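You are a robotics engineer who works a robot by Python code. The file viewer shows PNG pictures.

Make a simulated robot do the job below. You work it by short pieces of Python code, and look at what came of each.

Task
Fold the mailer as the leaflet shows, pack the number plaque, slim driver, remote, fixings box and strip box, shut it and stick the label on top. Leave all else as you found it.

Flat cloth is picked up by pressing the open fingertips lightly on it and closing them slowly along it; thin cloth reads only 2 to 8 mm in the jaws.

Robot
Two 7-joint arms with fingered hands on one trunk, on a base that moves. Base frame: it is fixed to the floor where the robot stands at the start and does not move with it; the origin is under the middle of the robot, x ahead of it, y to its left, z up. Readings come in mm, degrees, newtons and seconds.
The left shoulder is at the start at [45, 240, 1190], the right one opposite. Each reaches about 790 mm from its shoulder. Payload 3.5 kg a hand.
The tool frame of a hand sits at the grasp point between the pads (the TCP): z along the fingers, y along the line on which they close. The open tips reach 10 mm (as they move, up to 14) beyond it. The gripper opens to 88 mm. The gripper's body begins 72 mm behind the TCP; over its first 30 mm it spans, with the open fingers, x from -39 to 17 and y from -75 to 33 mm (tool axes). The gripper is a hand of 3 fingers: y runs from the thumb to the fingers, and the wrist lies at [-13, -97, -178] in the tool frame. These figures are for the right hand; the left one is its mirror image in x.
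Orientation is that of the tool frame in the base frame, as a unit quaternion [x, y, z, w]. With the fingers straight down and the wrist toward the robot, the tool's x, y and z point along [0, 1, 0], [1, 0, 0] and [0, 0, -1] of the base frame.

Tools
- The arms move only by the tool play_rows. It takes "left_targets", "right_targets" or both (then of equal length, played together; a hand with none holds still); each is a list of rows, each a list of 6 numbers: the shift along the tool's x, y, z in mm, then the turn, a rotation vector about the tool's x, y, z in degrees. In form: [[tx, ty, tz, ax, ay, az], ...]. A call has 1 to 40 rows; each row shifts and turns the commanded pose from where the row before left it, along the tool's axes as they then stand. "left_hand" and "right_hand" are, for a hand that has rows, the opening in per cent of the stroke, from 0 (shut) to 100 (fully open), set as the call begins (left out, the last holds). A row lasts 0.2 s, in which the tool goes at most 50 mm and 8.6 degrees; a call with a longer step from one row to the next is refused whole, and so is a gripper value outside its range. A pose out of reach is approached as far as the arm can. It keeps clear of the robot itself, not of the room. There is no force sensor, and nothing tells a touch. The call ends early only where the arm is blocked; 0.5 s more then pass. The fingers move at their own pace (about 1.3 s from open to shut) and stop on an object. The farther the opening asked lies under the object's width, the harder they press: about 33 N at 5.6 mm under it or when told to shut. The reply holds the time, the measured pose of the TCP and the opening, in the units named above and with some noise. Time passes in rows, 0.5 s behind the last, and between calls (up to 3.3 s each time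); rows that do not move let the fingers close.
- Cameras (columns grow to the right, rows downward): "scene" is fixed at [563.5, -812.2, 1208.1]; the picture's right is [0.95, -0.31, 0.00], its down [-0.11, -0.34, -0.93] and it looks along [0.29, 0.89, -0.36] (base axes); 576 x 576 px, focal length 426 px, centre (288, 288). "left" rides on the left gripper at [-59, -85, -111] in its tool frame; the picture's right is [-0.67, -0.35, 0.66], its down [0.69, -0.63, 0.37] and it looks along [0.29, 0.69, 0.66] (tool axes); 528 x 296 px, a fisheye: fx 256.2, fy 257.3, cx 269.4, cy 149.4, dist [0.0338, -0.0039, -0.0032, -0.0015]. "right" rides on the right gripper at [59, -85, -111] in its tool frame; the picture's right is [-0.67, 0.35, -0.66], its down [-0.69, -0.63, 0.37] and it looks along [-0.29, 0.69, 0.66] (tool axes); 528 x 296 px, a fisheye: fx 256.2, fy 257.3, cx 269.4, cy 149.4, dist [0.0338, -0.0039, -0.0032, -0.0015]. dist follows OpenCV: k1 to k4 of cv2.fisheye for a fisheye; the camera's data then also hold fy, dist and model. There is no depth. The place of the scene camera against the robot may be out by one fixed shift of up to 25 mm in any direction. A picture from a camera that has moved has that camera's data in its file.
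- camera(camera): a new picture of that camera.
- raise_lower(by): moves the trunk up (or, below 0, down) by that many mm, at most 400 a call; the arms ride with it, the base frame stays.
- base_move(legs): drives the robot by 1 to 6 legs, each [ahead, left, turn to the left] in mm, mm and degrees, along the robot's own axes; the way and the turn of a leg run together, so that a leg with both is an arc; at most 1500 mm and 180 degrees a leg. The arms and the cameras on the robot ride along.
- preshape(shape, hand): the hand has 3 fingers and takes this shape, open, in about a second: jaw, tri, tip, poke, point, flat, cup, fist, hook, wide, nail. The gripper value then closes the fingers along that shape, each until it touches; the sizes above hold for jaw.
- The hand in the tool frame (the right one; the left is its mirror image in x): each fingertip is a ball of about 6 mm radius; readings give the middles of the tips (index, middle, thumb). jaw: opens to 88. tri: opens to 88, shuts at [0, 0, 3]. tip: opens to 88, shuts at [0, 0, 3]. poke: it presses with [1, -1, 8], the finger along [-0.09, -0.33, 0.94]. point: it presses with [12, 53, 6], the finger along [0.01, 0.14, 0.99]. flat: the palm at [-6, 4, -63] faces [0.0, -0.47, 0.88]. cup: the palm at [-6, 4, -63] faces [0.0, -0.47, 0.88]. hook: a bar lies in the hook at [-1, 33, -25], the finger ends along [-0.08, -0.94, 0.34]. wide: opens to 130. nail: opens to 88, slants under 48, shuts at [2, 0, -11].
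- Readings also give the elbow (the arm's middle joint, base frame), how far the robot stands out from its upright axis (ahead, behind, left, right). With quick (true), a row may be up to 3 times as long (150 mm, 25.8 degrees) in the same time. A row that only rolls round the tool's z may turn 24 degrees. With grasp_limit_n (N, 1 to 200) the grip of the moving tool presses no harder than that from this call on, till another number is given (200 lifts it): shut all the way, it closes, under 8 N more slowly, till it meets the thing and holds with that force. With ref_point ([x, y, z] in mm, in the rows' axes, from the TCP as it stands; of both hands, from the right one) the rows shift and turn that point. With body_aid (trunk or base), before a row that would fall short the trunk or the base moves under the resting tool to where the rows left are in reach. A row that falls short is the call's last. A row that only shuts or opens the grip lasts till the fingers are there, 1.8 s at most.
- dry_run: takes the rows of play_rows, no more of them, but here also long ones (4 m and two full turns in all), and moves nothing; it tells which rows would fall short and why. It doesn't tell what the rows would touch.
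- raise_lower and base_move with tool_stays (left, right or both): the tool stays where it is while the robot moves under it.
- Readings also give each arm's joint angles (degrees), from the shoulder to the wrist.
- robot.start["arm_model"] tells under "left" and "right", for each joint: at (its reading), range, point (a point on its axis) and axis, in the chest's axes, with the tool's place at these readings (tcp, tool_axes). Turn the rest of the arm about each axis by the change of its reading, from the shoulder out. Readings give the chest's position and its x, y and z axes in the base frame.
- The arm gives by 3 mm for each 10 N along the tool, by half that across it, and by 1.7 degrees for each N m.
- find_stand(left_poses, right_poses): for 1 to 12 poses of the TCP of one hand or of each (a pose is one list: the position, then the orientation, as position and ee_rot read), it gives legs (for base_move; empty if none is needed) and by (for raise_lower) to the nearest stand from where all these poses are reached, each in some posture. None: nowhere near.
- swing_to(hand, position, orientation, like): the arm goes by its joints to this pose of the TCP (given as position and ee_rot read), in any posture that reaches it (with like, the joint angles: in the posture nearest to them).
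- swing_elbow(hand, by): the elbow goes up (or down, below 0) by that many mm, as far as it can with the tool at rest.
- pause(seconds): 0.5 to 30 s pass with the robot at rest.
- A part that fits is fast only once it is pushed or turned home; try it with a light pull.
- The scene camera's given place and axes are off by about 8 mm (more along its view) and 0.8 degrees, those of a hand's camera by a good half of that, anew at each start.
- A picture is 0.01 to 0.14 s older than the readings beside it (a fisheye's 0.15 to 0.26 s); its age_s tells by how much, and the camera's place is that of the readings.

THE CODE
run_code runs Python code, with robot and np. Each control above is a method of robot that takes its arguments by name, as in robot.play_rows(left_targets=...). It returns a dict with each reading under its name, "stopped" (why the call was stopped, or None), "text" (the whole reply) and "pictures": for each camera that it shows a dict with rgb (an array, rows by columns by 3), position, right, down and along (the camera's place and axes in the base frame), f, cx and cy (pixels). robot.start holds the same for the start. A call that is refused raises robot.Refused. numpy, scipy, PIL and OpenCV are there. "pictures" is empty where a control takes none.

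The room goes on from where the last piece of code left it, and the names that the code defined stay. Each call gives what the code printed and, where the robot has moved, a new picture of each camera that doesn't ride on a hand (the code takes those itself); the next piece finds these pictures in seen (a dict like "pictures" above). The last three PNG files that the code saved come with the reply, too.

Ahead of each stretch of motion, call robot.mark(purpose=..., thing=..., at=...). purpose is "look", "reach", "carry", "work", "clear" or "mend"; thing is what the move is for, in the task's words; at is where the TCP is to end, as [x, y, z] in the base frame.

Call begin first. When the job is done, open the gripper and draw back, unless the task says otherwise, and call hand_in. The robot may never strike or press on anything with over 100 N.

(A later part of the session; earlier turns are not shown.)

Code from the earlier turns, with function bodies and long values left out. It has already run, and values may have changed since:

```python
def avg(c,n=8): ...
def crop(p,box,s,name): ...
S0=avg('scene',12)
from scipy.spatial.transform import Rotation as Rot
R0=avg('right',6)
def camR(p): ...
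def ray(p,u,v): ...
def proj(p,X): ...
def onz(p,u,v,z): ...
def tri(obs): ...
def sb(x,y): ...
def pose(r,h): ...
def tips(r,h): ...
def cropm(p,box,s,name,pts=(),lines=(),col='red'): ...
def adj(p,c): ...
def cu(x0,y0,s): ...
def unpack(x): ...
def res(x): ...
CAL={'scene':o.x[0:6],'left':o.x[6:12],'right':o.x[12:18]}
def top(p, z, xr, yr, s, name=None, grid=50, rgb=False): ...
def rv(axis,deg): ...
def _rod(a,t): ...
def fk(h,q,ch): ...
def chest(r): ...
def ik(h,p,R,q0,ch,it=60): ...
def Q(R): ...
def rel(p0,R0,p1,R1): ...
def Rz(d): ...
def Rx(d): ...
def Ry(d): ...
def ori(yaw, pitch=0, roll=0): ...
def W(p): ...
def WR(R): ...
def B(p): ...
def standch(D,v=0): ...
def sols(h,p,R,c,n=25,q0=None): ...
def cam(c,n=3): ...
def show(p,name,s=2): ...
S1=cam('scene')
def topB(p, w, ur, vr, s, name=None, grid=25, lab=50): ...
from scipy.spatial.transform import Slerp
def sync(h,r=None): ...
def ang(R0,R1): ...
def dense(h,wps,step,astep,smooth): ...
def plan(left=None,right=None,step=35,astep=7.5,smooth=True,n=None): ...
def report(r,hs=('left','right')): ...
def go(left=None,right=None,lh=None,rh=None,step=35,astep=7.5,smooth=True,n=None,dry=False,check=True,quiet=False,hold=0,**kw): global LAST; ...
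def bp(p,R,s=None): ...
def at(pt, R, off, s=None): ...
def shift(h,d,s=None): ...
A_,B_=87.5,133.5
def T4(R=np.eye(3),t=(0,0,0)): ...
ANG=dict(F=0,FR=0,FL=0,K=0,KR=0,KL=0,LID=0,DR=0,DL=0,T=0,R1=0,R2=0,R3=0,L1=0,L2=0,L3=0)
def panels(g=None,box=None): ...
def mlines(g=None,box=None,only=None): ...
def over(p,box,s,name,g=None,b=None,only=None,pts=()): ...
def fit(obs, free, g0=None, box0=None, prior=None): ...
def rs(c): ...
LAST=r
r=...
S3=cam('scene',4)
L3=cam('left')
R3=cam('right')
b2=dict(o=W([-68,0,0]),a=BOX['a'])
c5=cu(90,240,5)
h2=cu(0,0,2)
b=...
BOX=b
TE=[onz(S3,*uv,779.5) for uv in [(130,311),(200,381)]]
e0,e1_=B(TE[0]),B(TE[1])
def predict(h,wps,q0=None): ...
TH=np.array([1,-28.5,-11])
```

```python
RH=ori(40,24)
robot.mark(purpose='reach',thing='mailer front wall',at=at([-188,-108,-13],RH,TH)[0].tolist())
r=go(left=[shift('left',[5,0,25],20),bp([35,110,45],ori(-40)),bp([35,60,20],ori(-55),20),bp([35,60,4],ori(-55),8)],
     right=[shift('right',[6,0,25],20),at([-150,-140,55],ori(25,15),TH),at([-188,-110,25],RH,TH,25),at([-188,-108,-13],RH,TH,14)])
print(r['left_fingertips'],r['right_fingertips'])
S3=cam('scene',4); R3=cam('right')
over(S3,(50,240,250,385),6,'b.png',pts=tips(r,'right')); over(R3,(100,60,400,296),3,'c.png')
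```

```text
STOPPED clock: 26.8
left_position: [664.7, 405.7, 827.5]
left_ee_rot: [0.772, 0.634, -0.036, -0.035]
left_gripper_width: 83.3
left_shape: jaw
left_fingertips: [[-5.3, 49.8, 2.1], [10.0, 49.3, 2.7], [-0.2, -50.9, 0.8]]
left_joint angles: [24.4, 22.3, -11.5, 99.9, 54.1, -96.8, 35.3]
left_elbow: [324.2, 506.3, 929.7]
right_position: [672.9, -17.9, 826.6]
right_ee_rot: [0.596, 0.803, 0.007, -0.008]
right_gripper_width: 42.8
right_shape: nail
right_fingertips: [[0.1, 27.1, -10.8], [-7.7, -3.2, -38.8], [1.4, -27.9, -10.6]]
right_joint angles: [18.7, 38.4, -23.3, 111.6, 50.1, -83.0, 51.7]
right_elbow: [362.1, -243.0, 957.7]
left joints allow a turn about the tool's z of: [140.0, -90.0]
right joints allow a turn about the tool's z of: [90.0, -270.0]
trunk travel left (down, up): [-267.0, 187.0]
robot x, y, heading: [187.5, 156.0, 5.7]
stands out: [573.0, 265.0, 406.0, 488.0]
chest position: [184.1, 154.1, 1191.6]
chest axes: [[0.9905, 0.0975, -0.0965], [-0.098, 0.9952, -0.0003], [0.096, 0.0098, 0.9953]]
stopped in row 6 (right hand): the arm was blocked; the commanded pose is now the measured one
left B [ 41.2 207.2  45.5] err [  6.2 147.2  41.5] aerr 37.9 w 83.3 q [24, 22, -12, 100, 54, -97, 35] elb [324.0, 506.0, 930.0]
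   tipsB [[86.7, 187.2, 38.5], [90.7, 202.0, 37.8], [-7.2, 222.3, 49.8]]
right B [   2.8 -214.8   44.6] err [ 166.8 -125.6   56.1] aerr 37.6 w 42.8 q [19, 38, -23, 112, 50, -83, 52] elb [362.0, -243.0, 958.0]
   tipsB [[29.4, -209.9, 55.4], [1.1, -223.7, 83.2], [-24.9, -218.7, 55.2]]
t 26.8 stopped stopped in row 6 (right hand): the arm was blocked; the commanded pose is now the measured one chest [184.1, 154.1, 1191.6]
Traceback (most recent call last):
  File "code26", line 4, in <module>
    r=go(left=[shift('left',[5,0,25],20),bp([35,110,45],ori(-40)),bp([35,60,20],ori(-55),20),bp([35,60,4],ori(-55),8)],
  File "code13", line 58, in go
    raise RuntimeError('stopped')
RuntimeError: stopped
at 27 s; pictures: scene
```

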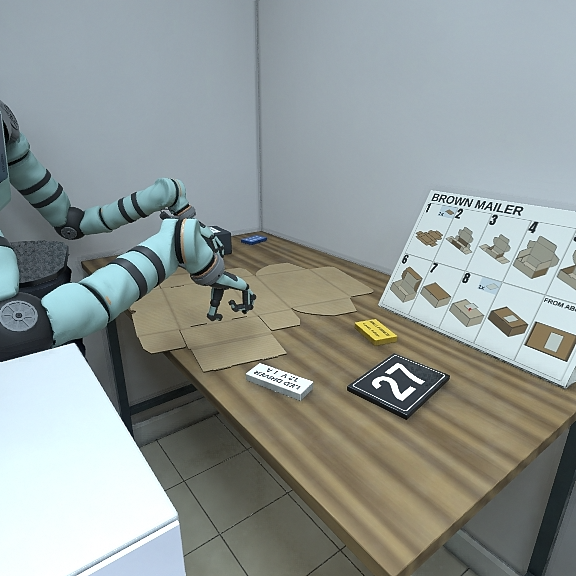

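```python
E1=np.array([np.cos(np.radians(19)),np.sin(np.radians(19)),0]);E2=np.array([-E1[1],E1[0],0])
def clear(P):  # gaps of an arm's joint points to cabinet / left wall / table
    P=np.atleast_2d(P); a=P@E1; b_=P@E2; z=P[:,2]
    cab=np.sqrt(np.maximum(a-326,0)**2+np.maximum(b_+411.5,0)**2+np.maximum(z-947,0)**2)
    return cab,505-b_
print(clear(LAST['right_elbow']),clear(LAST['left_elbow']))
def track(h,q,p0,R0,p1,R1,c,n=20,Wt=None):
    sl=Slerp([0,1],Rot.from_matrix([R0,R1]))
    for t in np.linspace(0,1,n+1): q,e,P=ik(h,p0+(p1-p0)*t,sl(t).as_matrix(),q,c)
    return q.round(),P[3].round()
c=chest(LAST)
H=[([30.4,-11.1,19,135.5,61.5,-162.3,54],[4,15,-60,130,2,-112,90]),([6.4,17.5,-58.4,123.1,0.7,-103.4,92.4],[46,29,-26,61,56,-78,41]),([46,29,-26,61,56,-78,41],[30,34,-24,87,55,-87,52]),([30,34,-24,87,55,-87,52],[18.7,38.4,-23.3,111.6,50.1,-83.0,51.7])]
for qa,qb in H:
    a=fk('right',qa,c); b_=fk('right',qb,c); print(track('right',np.array(qa,float),a[0],a[1],b_[0],b_[1],c),qb,b_[2][3].round())
H=[([19.9,-1.3,-4.8,122.9,37.2,-124.5,51.3],[25,17,-23,101,58,-88,15]),([24.2,16.7,-23.8,96.0,54.8,-80.3,9.4],[36,21,-9,77,46,-93,43]),([36,21,-9,77,46,-93,43],[22,21,-8,97,46,-99,48])]
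for qa,qb in H:
    a=fk('left',qa,c); b_=fk('left',qb,c); print(track('left',np.array(qa,float),a[0],a[1],b_[0],b_[1],c),qb,b_[2][3].round())
def selfmotion(h,q,c,steps,d=2):
    p,R,_,_=fk(h,q,c); out=[]; q=np.array(q,float); prev=None
    for i in range(steps):
        pp,RR,P,AX=fk(h,q,c); J=np.vstack([np.cross(AX,pp-P).T,200*AX.T]); n=np.linalg.svd(J)[2][-1]
        if prev is None:
            if fk(h,q+n,c)[2][3][2]<P[3][2]: n=-n
        elif n@prev<0: n=-n
        prev=n; q,e,P=ik(h,p,R,q+n*d,c); out.append((q.copy(),P[3]))
    return out
for q,E in selfmotion('right',LAST['right_joint angles'],c,40,-3)[3::4]: print(q.round(),E.round(),clear(E)[0].round())
```

```text
(array([64.74109376]), array([852.6492426])) (array([798.01953566]), array([131.83314085]))
(array([  -3.,   10.,  -55.,  130.,   -5., -104.,   78.]), array([ 217., -114.,  890.])) [4, 15, -60, 130, 2, -112, 90] [ 259. -134.  891.]
(array([ 47.,  31., -31.,  61.,  59., -76.,  43.]), array([ 487., -167., 1015.])) [46, 29, -26, 61, 56, -78, 41] [ 484. -159. 1007.]
(array([ 30.,  35., -25.,  87.,  55., -86.,  53.]), array([ 418., -211.,  972.])) [30, 34, -24, 87, 55, -87, 52] [ 417. -208.  969.]
(array([ 19.,  38., -23., 112.,  50., -83.,  52.]), array([ 362., -241.,  959.])) [18.7, 38.4, -23.3, 111.6, 50.1, -83.0, 51.7] [ 363. -242.  959.]
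(array([ 23.,  10., -17., 101.,  56., -93.,  10.]), array([316., 444., 912.])) [25, 17, -23, 101, 58, -88, 15] [326. 475. 923.]
(array([ 36.,  20.,  -7.,  77.,  45., -94.,  42.]), array([379., 490., 959.])) [36, 21, -9, 77, 46, -93, 43] [380. 496. 962.]
(array([ 22.,  21.,  -8.,  97.,  46., -99.,  48.]), array([310., 504., 927.])) [22, 21, -8, 97, 46, -99, 48] [310. 503. 926.]
[ 16.  31. -17. 111.  49. -87.  46.] [ 349. -216.  937.] [94.]
[ 14.  24. -11. 111.  48. -91.  40.] [ 337. -186.  920.] [126.]
[ 13.  17.  -6. 111.  46. -94.  34.] [ 328. -153.  906.] [160.]
[ 13.   9.  -0. 111.  43. -97.  27.] [ 321. -118.  898.] [196.]
[ 13.   2.   5. 111.  40. -99.  20.] [317. -82. 894.] [231.]
[  14.   -5.   11.  111.   37. -101.   13.] [316. -47. 896.] [264.]
[  16.  -12.   17.  111.   34. -101.    6.] [318. -14. 902.] [295.]
[  19.  -18.   23.  112.   30. -101.   -1.] [321.  17. 912.] [323.]
[  21.  -23.   29.  112.   27. -101.   -7.] [326.  42. 923.] [345.]
[  21.  -23.   29.  112.   27. -101.   -7.] [326.  42. 923.] [345.]
at 27 s; pictures: none, as the robot has not moved
```

```python
robot.mark(purpose='mend',thing='mailer front wall',at=LAST['right_position'])
r=robot.swing_elbow(hand='right',by=-55); LAST=r; sync('left');sync('right'); report(r)
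_go=go
def armcheck(out,verbose=False):
    c=chest(LAST); bad=[]
    for h,o in out.items():
        q=np.array(LAST[h+'_joint angles'],float); E=[];Wr=[]
        for p,R in zip(o[1],o[2]):
            q,e,P=ik(h,p,R,q,c); E.append(P[3]); Wr.append(P[5])
        E=np.array(E);Wr=np.array(Wr); cab,wall=clear(E); cw,ww=clear(Wr)
        msg=f'{h}: cab {cab.min():.0f}/{cw.min():.0f} wall {wall.min():.0f}/{ww.min():.0f} elbow zmin {E[:,2].min():.0f} wrist zmin {Wr[:,2].min():.0f} end elb {E[-1].round()} q {q.round()} e {e:.1f}'
        if verbose: print(msg)
        if cab.min()<100 or wall.min()<100 or cw.min()<90 or ww.min()<90 or E[:,2].min()<855: bad.append(msg)
    return bad
def go(left=None,right=None,force=False,**kw):
    out,N=plan(left,right,kw.get('step',35),kw.get('astep',7.5),kw.get('smooth',True),kw.get('n'))
    bad=armcheck(out,kw.get('dry',False))
    if bad and not force and not kw.get('dry'): print(bad); raise RuntimeError('elbow clearance')
    return _go(left,right,**kw)
lw=[bp([35,110,45],ori(-40)),bp([35,60,20],ori(-55),20),bp([35,60,4],ori(-55),8)]
rw=[at([-150,-140,55],ori(30,15),TH),at([-188,-110,25],RH,TH,25),at([-188,-108,-13],RH,TH,14)]
go(left=lw,right=rw,dry=True)
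```

```text
left B [ 40.9 207.5  45.6] err [0. 0. 0.] aerr 0.0 w 83.3 q [24, 22, -12, 100, 54, -97, 35] elb [324.0, 506.0, 930.0]
   tipsB [[86.4, 187.5, 38.6], [90.5, 202.3, 37.9], [-7.5, 222.6, 49.9]]
right B [   2.7 -214.5   46.4] err [0. 0. 0.] aerr 0.0 w 42.8 q [19, 38, -23, 112, 50, -83, 52] elb [366.0, -245.0, 957.0]
   tipsB [[29.4, -209.7, 57.3], [1.0, -223.6, 85.0], [-25.0, -218.5, 56.9]]
t 27.5 stopped stopped (right hand): the arm was blocked; the commanded pose is now the measured one chest [183.8, 154.3, 1191.6]
left: cab 749/648 wall 133/285 elbow zmin 931 wrist zmin 964 end elb [361. 461. 938.] q [ 32.  15. -26.  84.  61. -78.  -1.] e 0.1
right: cab 67/247 wall 821/667 elbow zmin 945 wrist zmin 894 end elb [ 217. -259.  946.] q [ -8.  39. -41. 122.  10. -29.  25.] e 0.0
DRY 10 every row is in reach
left fingertips at the last pose, as now bent (base frame): [[705.0, 219.0, 783.0], [716.0, 229.0, 782.0], [643.0, 298.0, 784.0]]
right fingertips at the last pose, as now bent (base frame): [[509.0, 103.0, 791.0], [486.0, 69.0, 804.0], [473.0, 66.0, 768.0]]
at 28 s; pictures: scene
```

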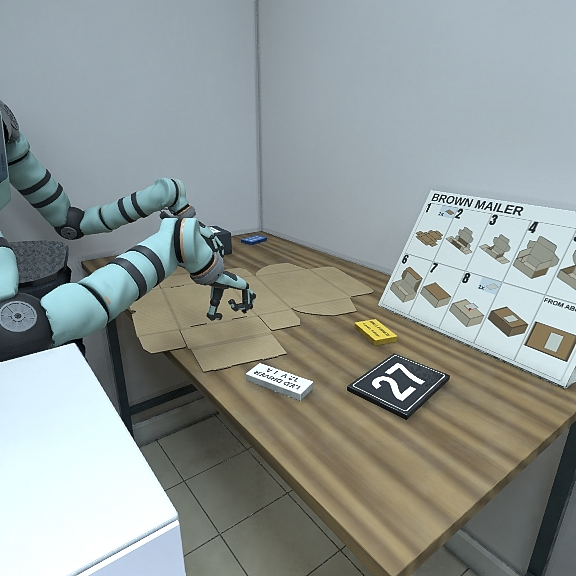

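```python
S0c=adj(S0,CAL['scene']); R0c=adj(R0,CAL['right'])
for z in (900,920,940,960,980):
    a=onz(S0c,75,343,z); a2=onz(S0c,0,361,z); a3=onz(S0c,178,518,z); b_=onz(R0c,527/2,545/2,z); f_=onz(R0c,700/2,498/2,z)
    print(z,a.round(),'e2 scene',(a@E2).round(),(a2@E2).round(),'e2 right',(b_@E2).round(),'e1 scene',(a@E1).round(),(a3@E1).round(),'e1 right',(f_@E1).round())
S4=cam('scene',6); crop(S4,(0,230,140,400),6,'a.png')
```

```text
900 [ 420. -183.  900.] e2 scene -310.0 -305.0 e2 right -448.0 e1 scene 337.0 338.0 e1 right 345.0
920 [ 428. -224.  920.] e2 scene -351.0 -347.0 e2 right -432.0 e1 scene 332.0 332.0 e1 right 336.0
940 [ 436. -265.  940.] e2 scene -393.0 -389.0 e2 right -415.0 e1 scene 326.0 327.0 e1 right 327.0
960 [ 445. -307.  960.] e2 scene -435.0 -430.0 e2 right -399.0 e1 scene 321.0 321.0 e1 right 318.0
980 [ 453. -348.  980.] e2 scene -476.0 -472.0 e2 right -382.0 e1 scene 315.0 316.0 e1 right 309.0
at 28 s; pictures: a.png
```

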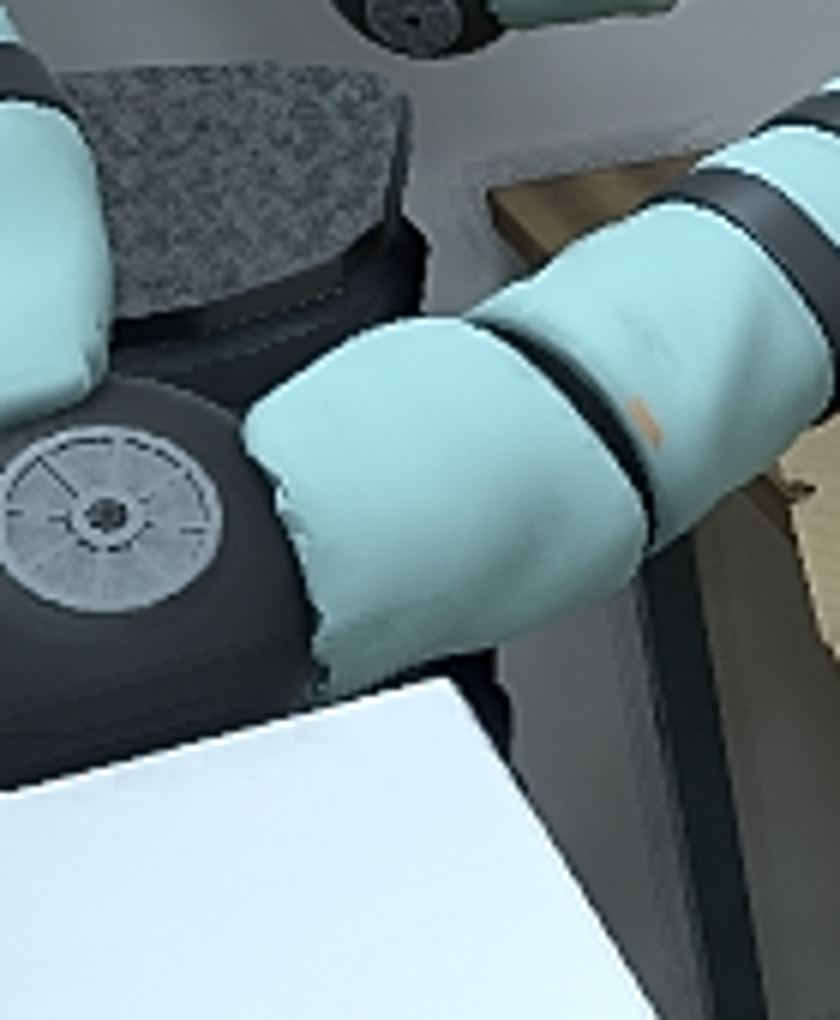

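```python
def clear(P):
    P=np.atleast_2d(P); a=P@E1; b_=P@E2; z=P[:,2]
    cab=np.sqrt(np.maximum(a-326,0)**2+np.maximum(b_+407,0)**2+np.maximum(z-948,0)**2)
    return cab,505-b_
for d in ([0,80,0],[30,80,0],[40,60,20],[0,100,0],[50,0,0],[0,0,50]):
    q,E,e=predict('right',[shift('right',d)]); print(d,q,clear(E)[0].round(),E[-1])
```

```text
[0, 80, 0] [ 24.  28. -30. 110.  43. -91.  60.] [ 63.  75.  91. 107.] [ 383. -185.  938.]
[30, 80, 0] [ 28.  27. -29. 103.  44. -88.  57.] [ 63.  77.  92. 109.] [ 404. -176.  946.]
[40, 60, 20] [ 30.  30. -27. 104.  49. -90.  56.] [63. 73. 83. 95.] [ 413. -188.  957.]
[0, 100, 0] [ 25.  25. -31. 109.  41. -92.  61.] [ 63.  80.  99. 120.] [ 388. -170.  935.]
[50, 0, 0] [ 27.  36. -24.  99.  51. -79.  47.] [63. 65. 70.] [ 401. -221.  967.]
[0, 0, 50] [ 22.  40. -20. 116.  58. -93.  57.] [63. 58. 55.] [ 381. -247.  973.]
at 28 s; pictures: none, as the robot has not moved
```

```python
r=go(left=[bp([35,110,45],ori(-40))],right=[shift('right',[0,100,5])],force=True,step=25)
r=robot.swing_elbow(hand='right',by=-35); LAST=r; report(r)
lw=[bp([35,60,20],ori(-55),20),bp([35,60,4],ori(-55),8)]
rw=[at([-150,-120,55],ori(30,15),TH),at([-188,-110,25],RH,TH,25),at([-188,-108,-13],RH,TH,14)]
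go(left=lw,right=rw,dry=True)
```

```text
left B [ 37.  111.4  44.3] err [ 2.   1.4 -0.7] aerr 0.4 w 83.3 q [28, 19, -20, 98, 57, -87, 18] elb [341.0, 486.0, 932.0]
   tipsB [[71.8, 75.4, 42.1], [81.2, 87.4, 41.4], [-2.3, 143.8, 43.6]]
right B [   4.7 -116.4   50.8] err [ 2.  -1.8 -0.6] aerr 0.0 w 42.8 q [25, 25, -31, 111, 42, -94, 62] elb [390.0, -169.0, 934.0]
   tipsB [[31.4, -111.6, 61.7], [3.0, -125.4, 89.4], [-23.0, -120.3, 61.3]]
t 29.6 stopped None chest [184.4, 153.7, 1191.6]
left B [ 36.3 112.4  43.3] err [ 1.3  2.4 -1.7] aerr 0.5 w 83.3 q [28, 19, -20, 98, 57, -87, 18] elb [341.0, 486.0, 932.0]
   tipsB [[71.1, 76.5, 41.0], [80.5, 88.5, 40.3], [-2.9, 144.9, 42.7]]
right B [   3.2 -115.5   50.7] err [ 0.5 -1.  -0.7] aerr 0.4 w 42.8 q [18, 8, -17, 110, 35, -98, 44] elb [344.0, -99.0, 900.0]
   tipsB [[29.9, -110.7, 61.6], [1.6, -124.8, 89.2], [-24.4, -119.6, 61.3]]
t 30.5 stopped None chest [183.7, 154.5, 1192.1]
left: cab 745/644 wall 158/346 elbow zmin 933 wrist zmin 964 end elb [361. 462. 938.] q [ 32.  15. -26.  84.  61. -78.  -1.] e 0.0
right: cab 119/246 wall 710/656 elbow zmin 896 wrist zmin 894 end elb [ 188. -236.  936.] q [-13.  33. -35. 122.  23. -30.   7.] e 0.0
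DRY 9 every row is in reach
left fingertips at the last pose, as now bent (base frame): [[705.0, 219.0, 783.0], [716.0, 229.0, 782.0], [642.0, 298.0, 784.0]]
right fingertips at the last pose, as now bent (base frame): [[509.0, 103.0, 791.0], [486.0, 69.0, 804.0], [473.0, 66.0, 768.0]]
at 30 s; pictures: scene
```

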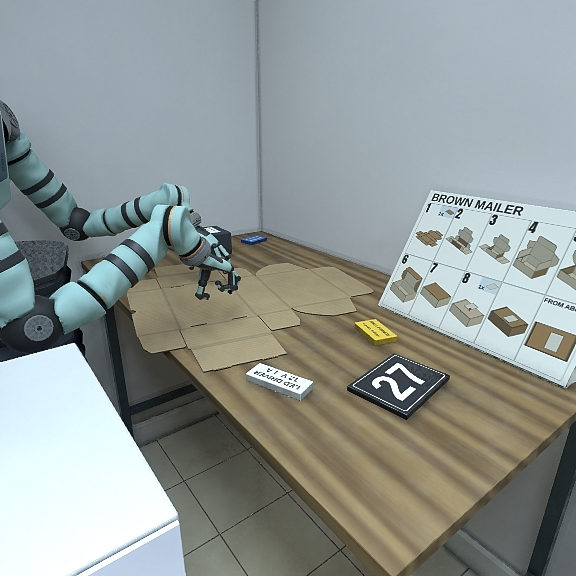

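```python
RH=ori(36,24)
rw=[at([-150,-115,55],ori(28,15),TH),at([-188,-108,25],RH,TH,25),at([-188,-106,-13],RH,TH,14)]
robot.mark(purpose='reach',thing='mailer front wall',at=rw[-1][0].tolist())
r=go(left=lw,right=rw)
print(r['left_fingertips'],r['right_fingertips'],clear(r['right_elbow']))
S3=cam('scene',4); R3=cam('right')
over(S3,(50,240,250,385),6,'b.png',pts=tips(r,'right')); over(R3,(100,60,400,296),3,'c.png')
```

```text
left B [37.  59.1 10.8] err [ 2.  -0.9  6.8] aerr 1.6 w 82.0 q [32, 16, -26, 86, 62, -77, -1] elb [360.0, 465.0, 935.0]
   tipsB [[61.3, 15.3, 10.0], [72.4, 23.9, 8.7], [8.1, 100.6, 8.4]]
right B [-163.8  -88.9  -12. ] err [-1.  -0.  -0.5] aerr 0.4 w 42.7 q [-13, 32, -36, 122, 12, -31, 18] elb [186.0, -232.0, 930.0]
   tipsB [[-147.5, -76.8, 9.0], [-174.4, -106.2, 22.1], [-188.6, -105.4, -13.8]]
t 33.3 stopped None chest [181.8, 153.4, 1190.6]
[[-5.3, 49.8, 2.1], [8.7, 49.1, 3.5], [0.2, -50.6, 1.0]] [[0.1, 27.1, -10.8], [-7.7, -3.2, -38.8], [1.4, -27.9, -10.6]] (array([126.92122965]), array([785.07877035]))
at 33 s; pictures: scene, b.png, c.png
```

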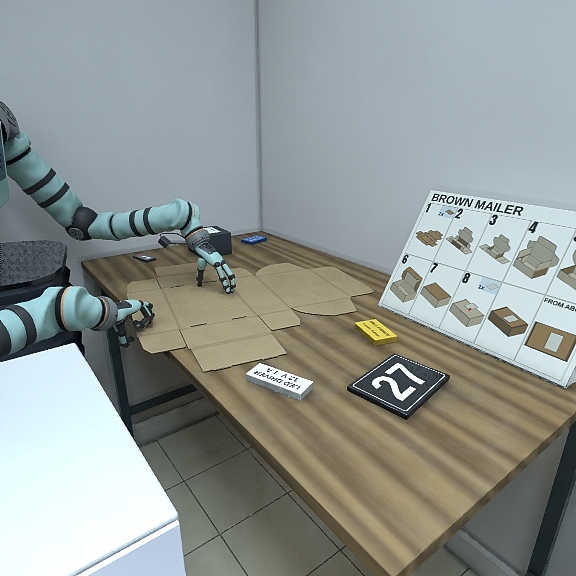

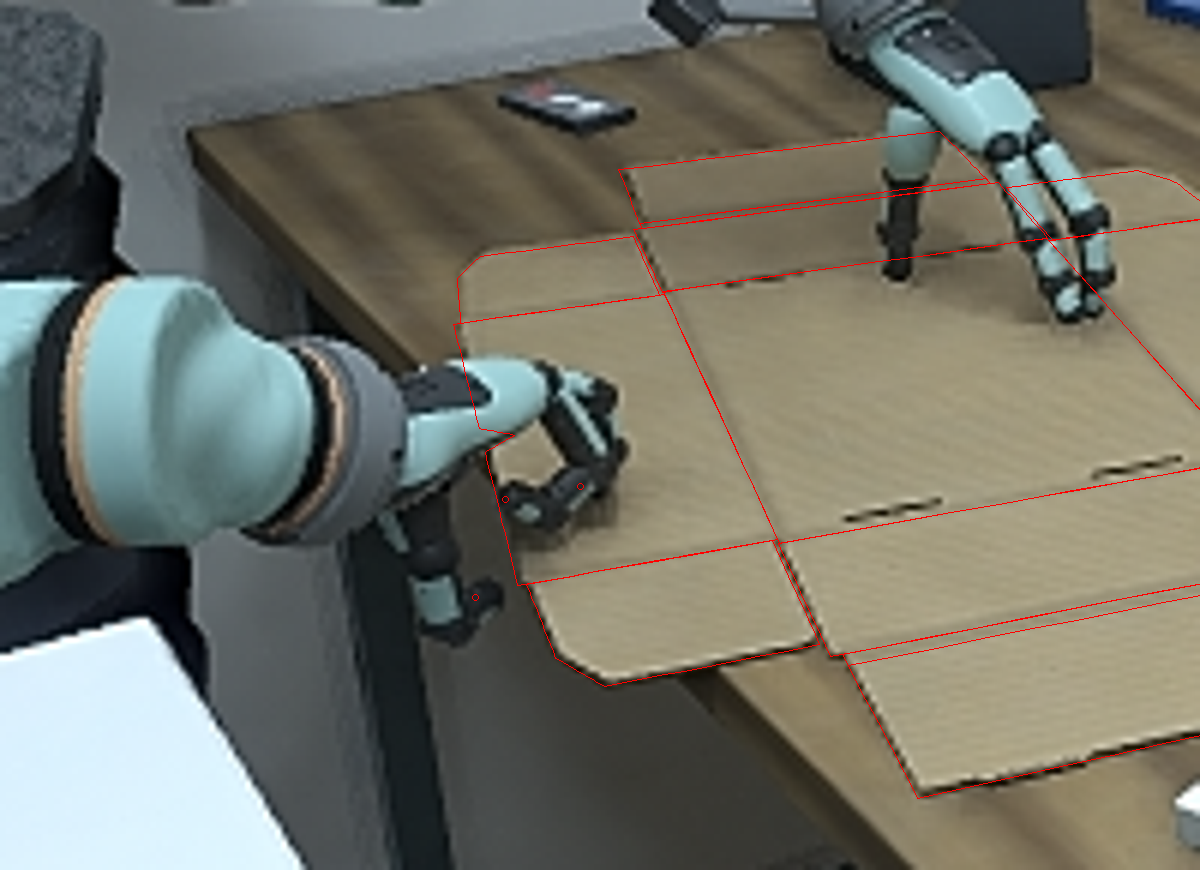

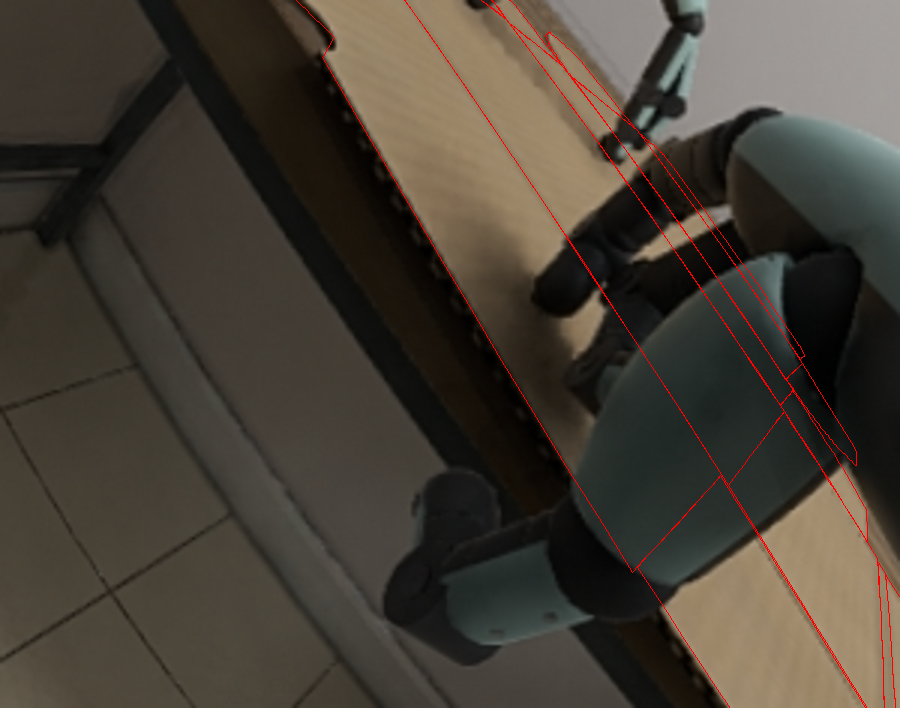

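```python
def fpt(th,rho,v,d=9):
    t=np.radians(th); return np.array([-A_-rho*np.cos(t)-d*np.sin(t),v,-1+rho*np.sin(t)-d*np.cos(t)])
TH=np.array([1.4,-27.9,-10.6])
rw=[at([-171,-106,-13],RH,TH,9)]+[at(fpt(t,np.interp(t,[0,20,40,60],[82,79,75,72]),-106+t*0.25),ori(36-t*0.1,24-t*0.08),TH,12) for t in (3,15,30,45,60,75,90,105,112)]
robot.mark(purpose='work',thing='mailer front wall',at=rw[-1][0].tolist())
r=go(right=rw)
report(r,['left'])
S3=cam('scene',4); R3=cam('right'); L3=cam('left')
over(S3,(90,220,330,385),5,'b.png',g=dict(F=112)); over(L3,(0,0,528,296),2,'c.png',g=dict(F=112))
```

```text
right B [-41.9 -69.2  66.2] err [-0.5 -2.3  0.1] aerr 0.3 w 43.8 q [9, 15, -28, 121, 27, -76, 34] elb [297.0, -143.0, 897.0]
   tipsB [[-20.7, -59.3, 83.7], [-50.6, -81.9, 102.8], [-69.1, -80.2, 70.9]]
t 36.8 stopped None chest [183.8, 152.1, 1193.1]
left B [37.5 57.5  9.3] err [ 2.5 -2.5  5.3] aerr 1.1 w 79.6 q [32, 16, -26, 86, 62, -77, -1] elb [362.0, 461.0, 938.0]
   tipsB [[61.8, 13.6, 8.1], [74.5, 20.2, 7.8], [9.3, 97.1, 7.5]]
t 36.8 stopped None chest [183.8, 152.1, 1193.1]
at 38 s; pictures: scene, b.png, c.png
```

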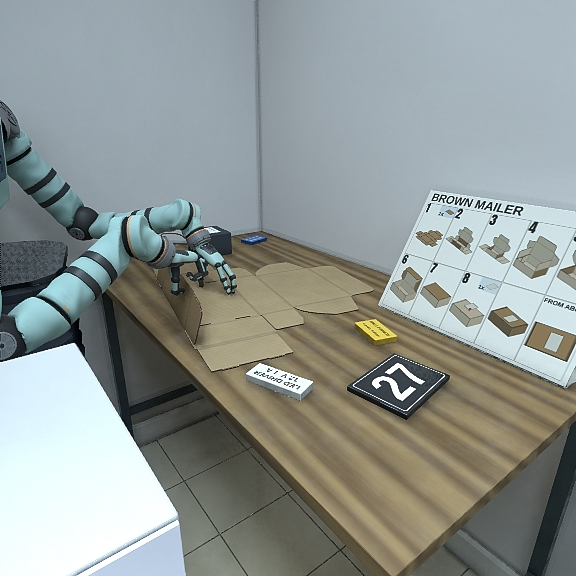

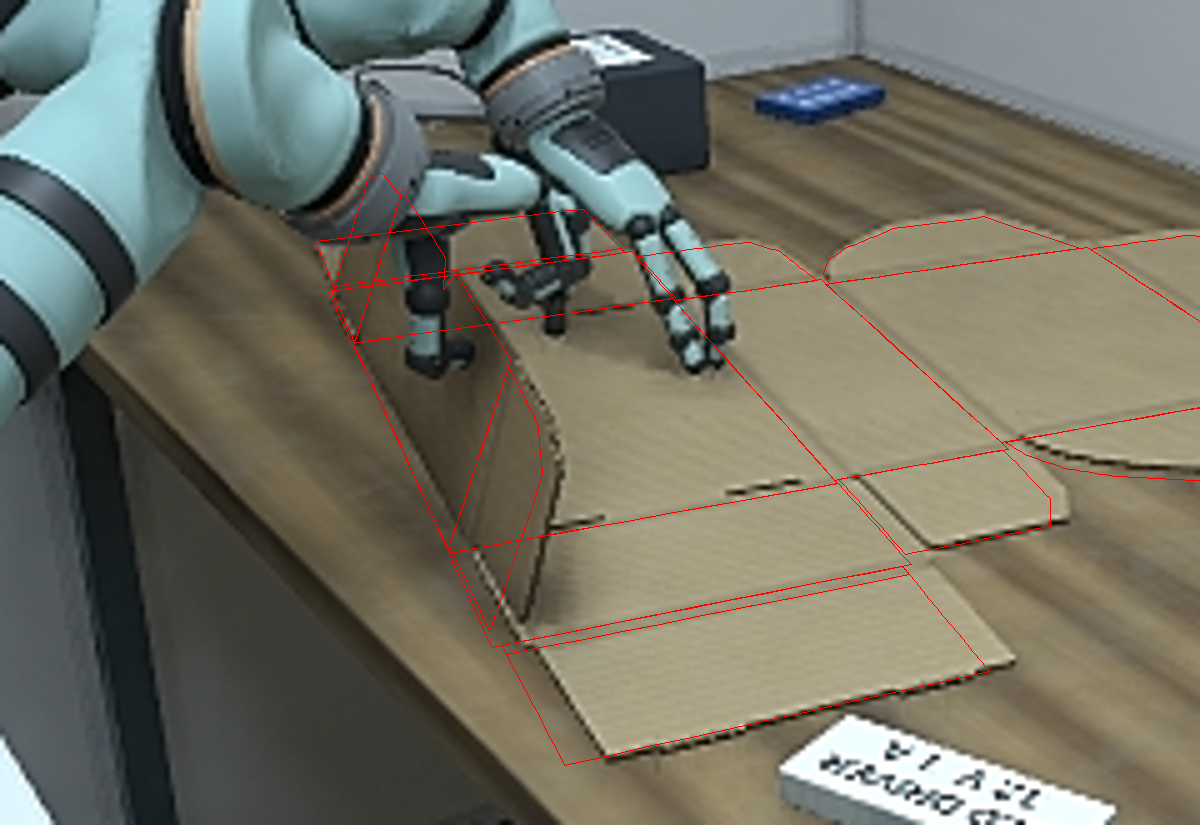

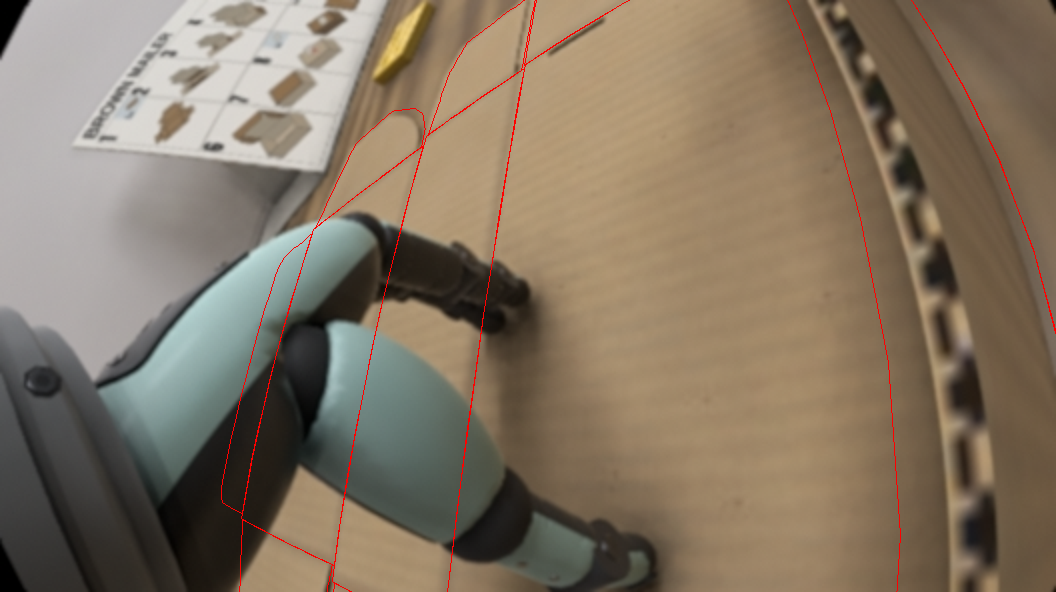

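```python
c5=cu(90,220,5)
g,b=fit([(S3,'R3',1,*c5(607,756)),(S3,'R3',2,*c5(1016,659)),(S3,'KR',2,*c5(1069,518)),(S3,'DR',0,*c5(1021,436)),(S3,'L3',2,*c5(315,240)),(S3,'FR',1,*c5(523,618)),(S3,'FR',2,*c5(560,470))],['x','y','a','F','FR'],dict(F=105))
BOX=b
r=go(right=[at(fpt(t,72,-80),ori(25,15),TH,12) for t in (90,68)])
S3=cam('scene',4); R3=cam('right'); L3=cam('left')
over(S3,(90,220,330,385),5,'b.png',g=dict(F=80)); over(R3,(0,0,528,296),2,'c.png',g=dict(F=80))
```

```text
res [-0.4, -0.2, 0.5, -0.1, 0.0, -0.4, -0.4, -0.4, 0.3, 0.2, -0.1, 1.4, 0.1, -0.7]
{'F': np.float64(106.7), 'FR': np.float64(0.8)} [653.7 198.5 782. ] 7.58 {}
right B [-94.4 -70.6  58.9] err [ 0.9 -1.9 -0.5] aerr 0.2 w 43.8 q [2, 18, -32, 127, 24, -75, 35] elb [267.0, -161.0, 895.0]
   tipsB [[-73.2, -60.7, 76.3], [-103.0, -83.2, 95.5], [-122.8, -83.2, 63.4]]
t 41.5 stopped None chest [183.4, 152.0, 1193.4]
at 43 s; pictures: scene, b.png, c.png
```

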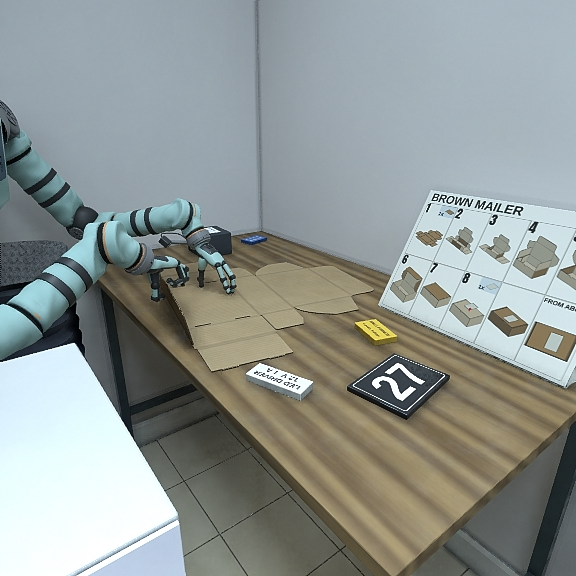

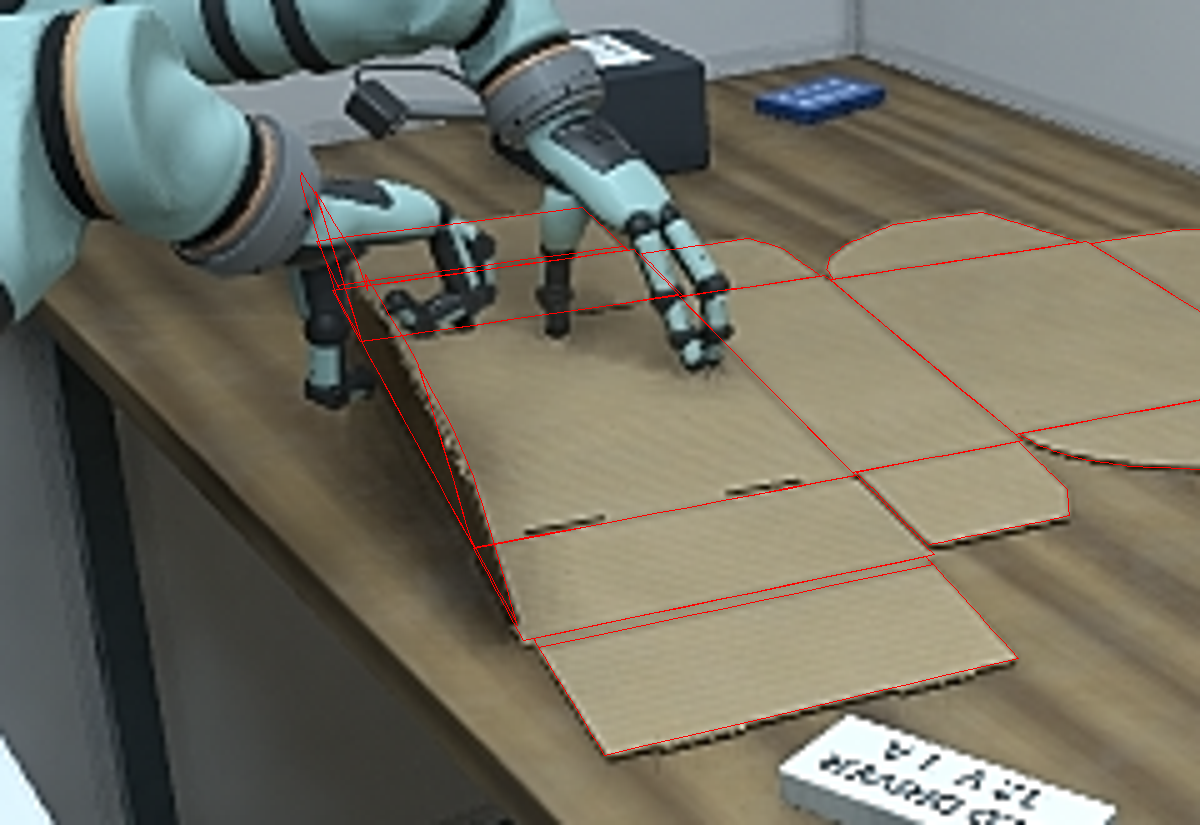

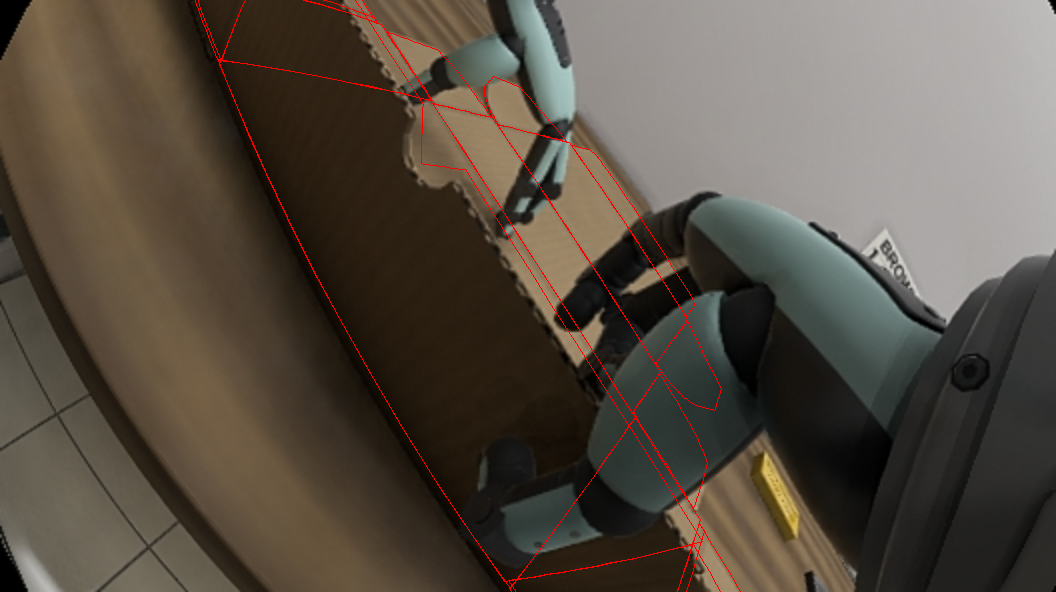

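```python
rw=[at(fpt(t,71,v),ori(y,12),TH,14) for t,v,y in ((80,-55,20),(100,-50,18),(120,-50,18))]
r=go(right=rw)
S3=cam('scene',2)
over(S3,(90,220,330,385),5,'b.png',g=dict(F=118))
r=go(right=[at(fpt(t,72,-55),ori(18,12),TH,14) for t in (100,80)])
S4=cam('scene',3); R3=cam('right')
over(S4,(90,220,330,385),5,'c.png',g=dict(F=88))
```

```text
right B [-32.3 -42.8  60.8] err [-1.  -0.6  0.4] aerr 0.1 w 44.3 q [16, 13, -33, 115, 22, -83, 48] elb [335.0, -120.0, 900.0]
   tipsB [[-9.3, -35.2, 77.0], [-40.6, -53.6, 98.1], [-61.9, -51.4, 66.2]]
t 47.0 stopped None chest [182.2, 151.9, 1191.4]
right B [-80.1 -49.5  62. ] err [ 0.3 -2.3 -1.8] aerr 0.2 w 44.0 q [8, 14, -36, 124, 19, -85, 48] elb [293.0, -134.0, 895.0]
   tipsB [[-57.1, -41.9, 78.3], [-88.5, -60.3, 99.2], [-109.5, -59.0, 67.5]]
t 49.1 stopped None chest [182.0, 152.6, 1191.4]
at 50 s; pictures: scene, b.png, c.png
```

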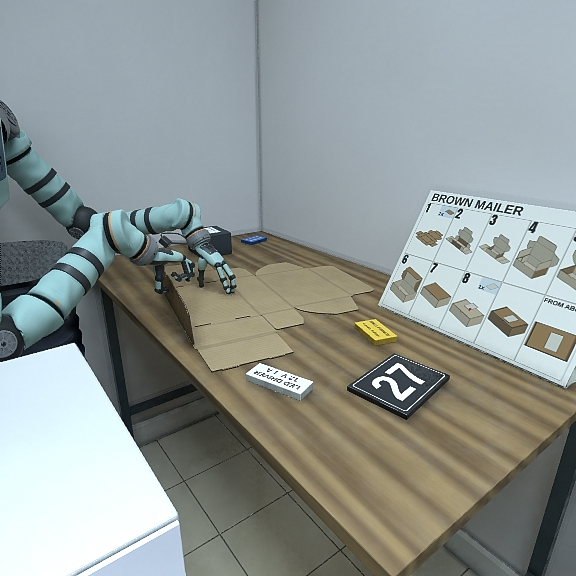

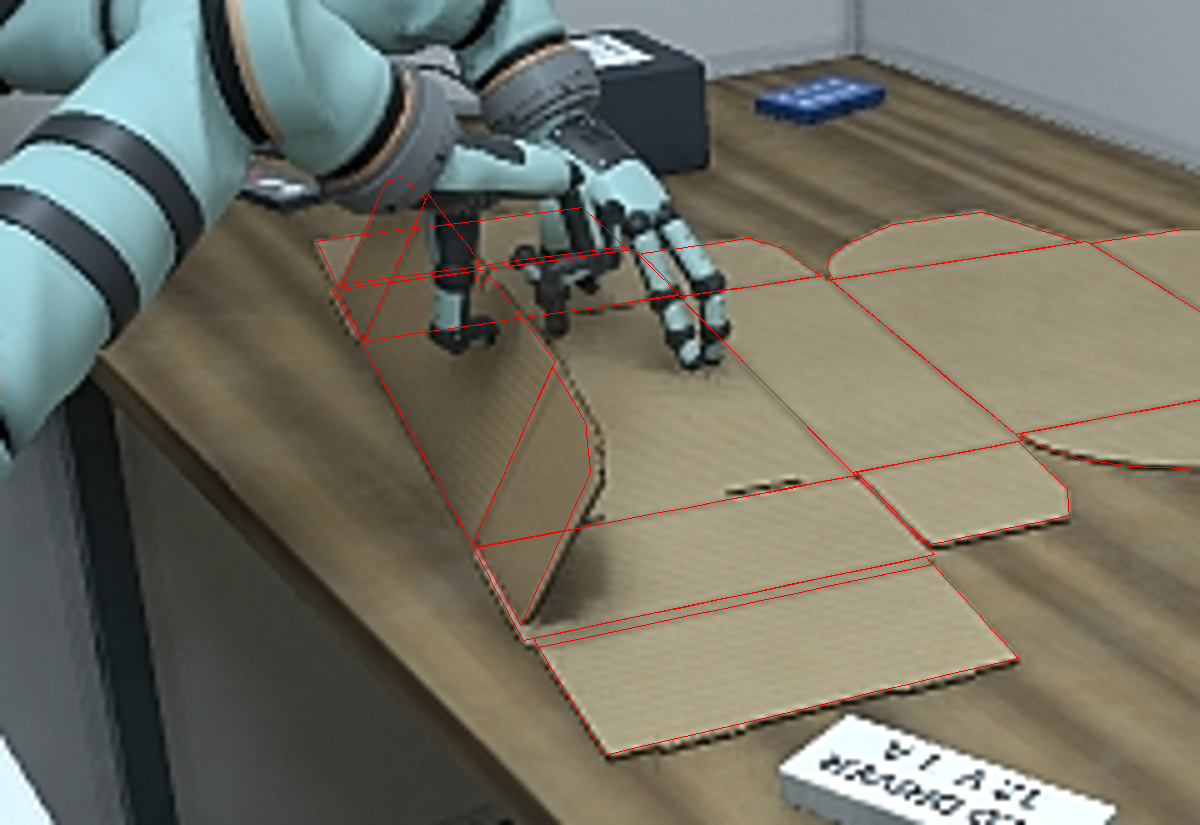

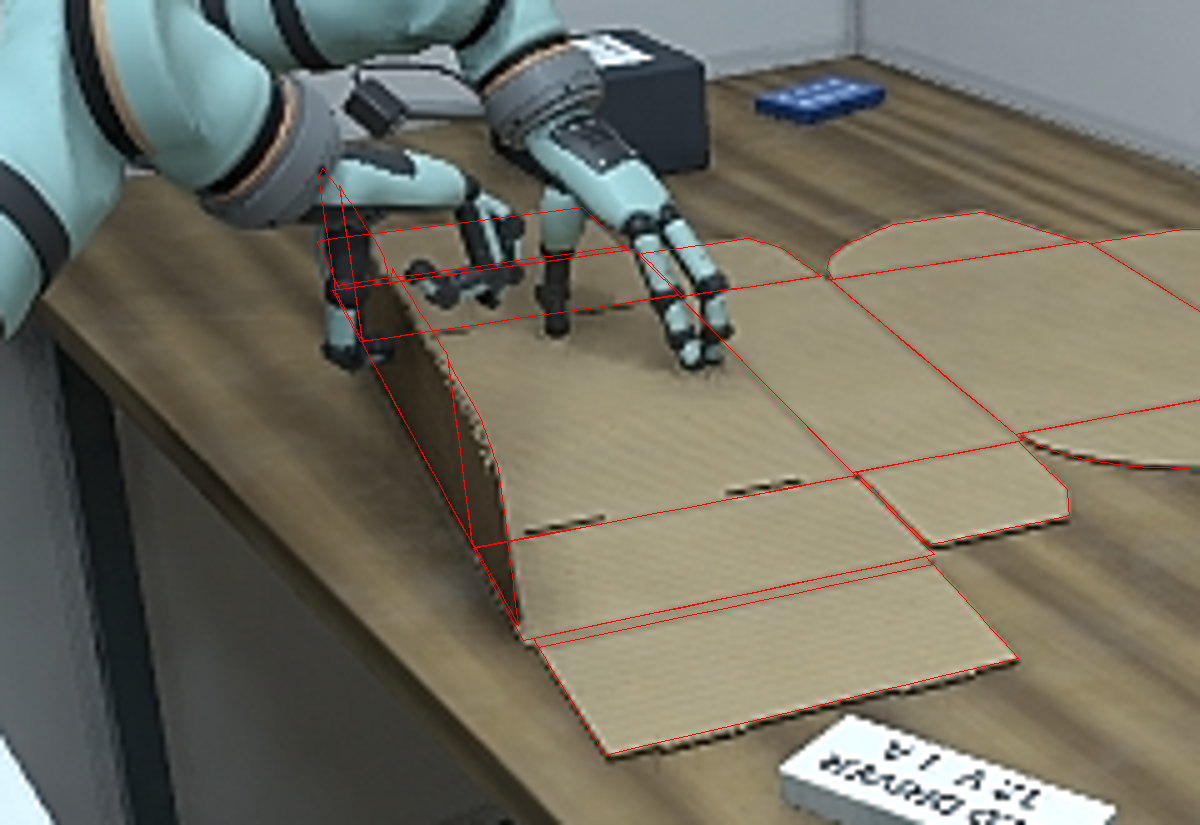

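```python
G=dict(ANG,F=86)
def fr(f,n,a=33):
    f=np.asarray(f,float);f/=np.linalg.norm(f);n=np.asarray(n,float);n-=f*(n@f);n/=np.linalg.norm(n)
    c,s=np.cos(np.radians(a)),np.sin(np.radians(a)); y=c*f-s*n; z=s*f+c*n
    return np.array([np.cross(y,z),y,z]).T
def fdir(dl,gm): dl,gm=np.radians([dl,gm]); return [np.sin(dl)*np.cos(gm),np.cos(dl)*np.cos(gm),-np.sin(gm)]
def pal(a): return [-np.sin(np.radians(a)),0,np.cos(np.radians(a))]
FT=np.array([-2,89,-16.])
def kpt(th,rho,v,d=9):
    t=np.radians(th); return np.array([A_+rho*np.cos(t)+d*np.sin(t),v,-1+rho*np.sin(t)-d*np.cos(t)])
def sim(h,wps,fw=0,dz=0,q0=None,show=1):
    out,N=plan(**{h:wps}); c0=chest(LAST); q=np.array(LAST[h+'_joint angles'] if q0 is None else q0,float); L=[]
    for i,(p,R) in enumerate(zip(out[h][1],out[h][2])):
        k=min(1,i/5); c=(c0[0]+k*(Rz(5.7)@[fw,0,dz]),c0[1])
        q,e,P=ik(h,p,R,q,c); L.append((q,e,P))
    for i,(q,e,P) in enumerate(L):
        if i%show==0 or i==N: print(i,q.round(),round(e,1),'elb',P[3].round(),'cab/wall',np.round(clear(P[3])).ravel(),'wrist',B(P[5]).round())
rw=[shift('right',[0,0,45]),bp([20,-250,120],ori(30,0)),at([140,-240,25],fr(fdir(5,30),pal(30)),FT),at([150,-110,12],fr(fdir(5,30),pal(30)),FT)]
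rw+=[at(kpt(t,65,-105),fr(fdir(5,g_),pal(a)),FT) for t,g_,a in((45,28,55),(90,22,90),(120,20,105))]
sim('right',rw,60,-60,show=3)
```

```text
0 [  9.  13. -36. 123.  19. -86.  48.] 0.0 elb [ 292. -130.  894.] cab/wall [189. 723.] wrist [-202. -100.  218.]
3 [  11.    6.  -25.  138.   41. -116.   47.] 0.0 elb [337. -90. 856.] cab/wall [213. 699.] wrist [-179. -132.  275.]
6 [  19.   12.    5.  134.   80. -135.   42.] 0.1 elb [ 412. -126.  849.] cab/wall [155. 759.] wrist [-104. -259.  290.]
9 [  27.   21.   11.  118.   94. -138.   43.] 0.0 elb [ 458. -164.  881.] cab/wall [116. 809.] wrist [ -37. -319.  300.]
12 [  34.   28.    9.   99.  108. -139.   58.] 0.0 elb [ 495. -185.  916.] cab/wall [108. 841.] wrist [  29. -353.  297.]
15 [  41.   33.    6.   79.  119. -138.   67.] 0.0 elb [ 523. -192.  947.] cab/wall [119. 857.] wrist [  84. -389.  274.]
18 [  47.   34.    3.   58.  129. -139.   73.] 0.0 elb [ 547. -188.  974.] cab/wall [142. 861.] wrist [ 123. -423.  236.]
21 [  55.   34.    0.   32.  139. -142.   78.] 0.1 elb [ 573. -173. 1005.] cab/wall [178. 855.] wrist [ 141. -449.  188.]
24 [  63.   29.   50.   11.  104. -155.   92.] 7.6 elb [ 588. -161. 1027.] cab/wall [205. 848.] wrist [ 128. -464.  139.]
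27 [  63.   17.   71.   20.   91. -159.  102.] 0.2 elb [ 586. -110.  997.] cab/wall [227. 800.] wrist [ 138. -402.  110.]
30 [  61.    6.   65.   33.  100. -163.  104.] 0.3 elb [575. -54. 975.] cab/wall [263. 743.] wrist [ 146. -337.  110.]
33 [  52.   10.   31.   43.  133. -163.   96.] 0.3 elb [556. -76. 948.] cab/wall [233. 758.] wrist [ 142. -334.  132.]
36 [  45.   13.   18.   56.  146. -163.   83.] 0.3 elb [532. -98. 923.] cab/wall [202. 771.] wrist [ 122. -337.  143.]
39 [  35.   14.   14.   72.  150. -163.   68.] 0.2 elb [ 491. -115.  889.] cab/wall [172. 773.] wrist [  79. -337.  142.]
at 50 s; pictures: none, as the robot has not moved
```

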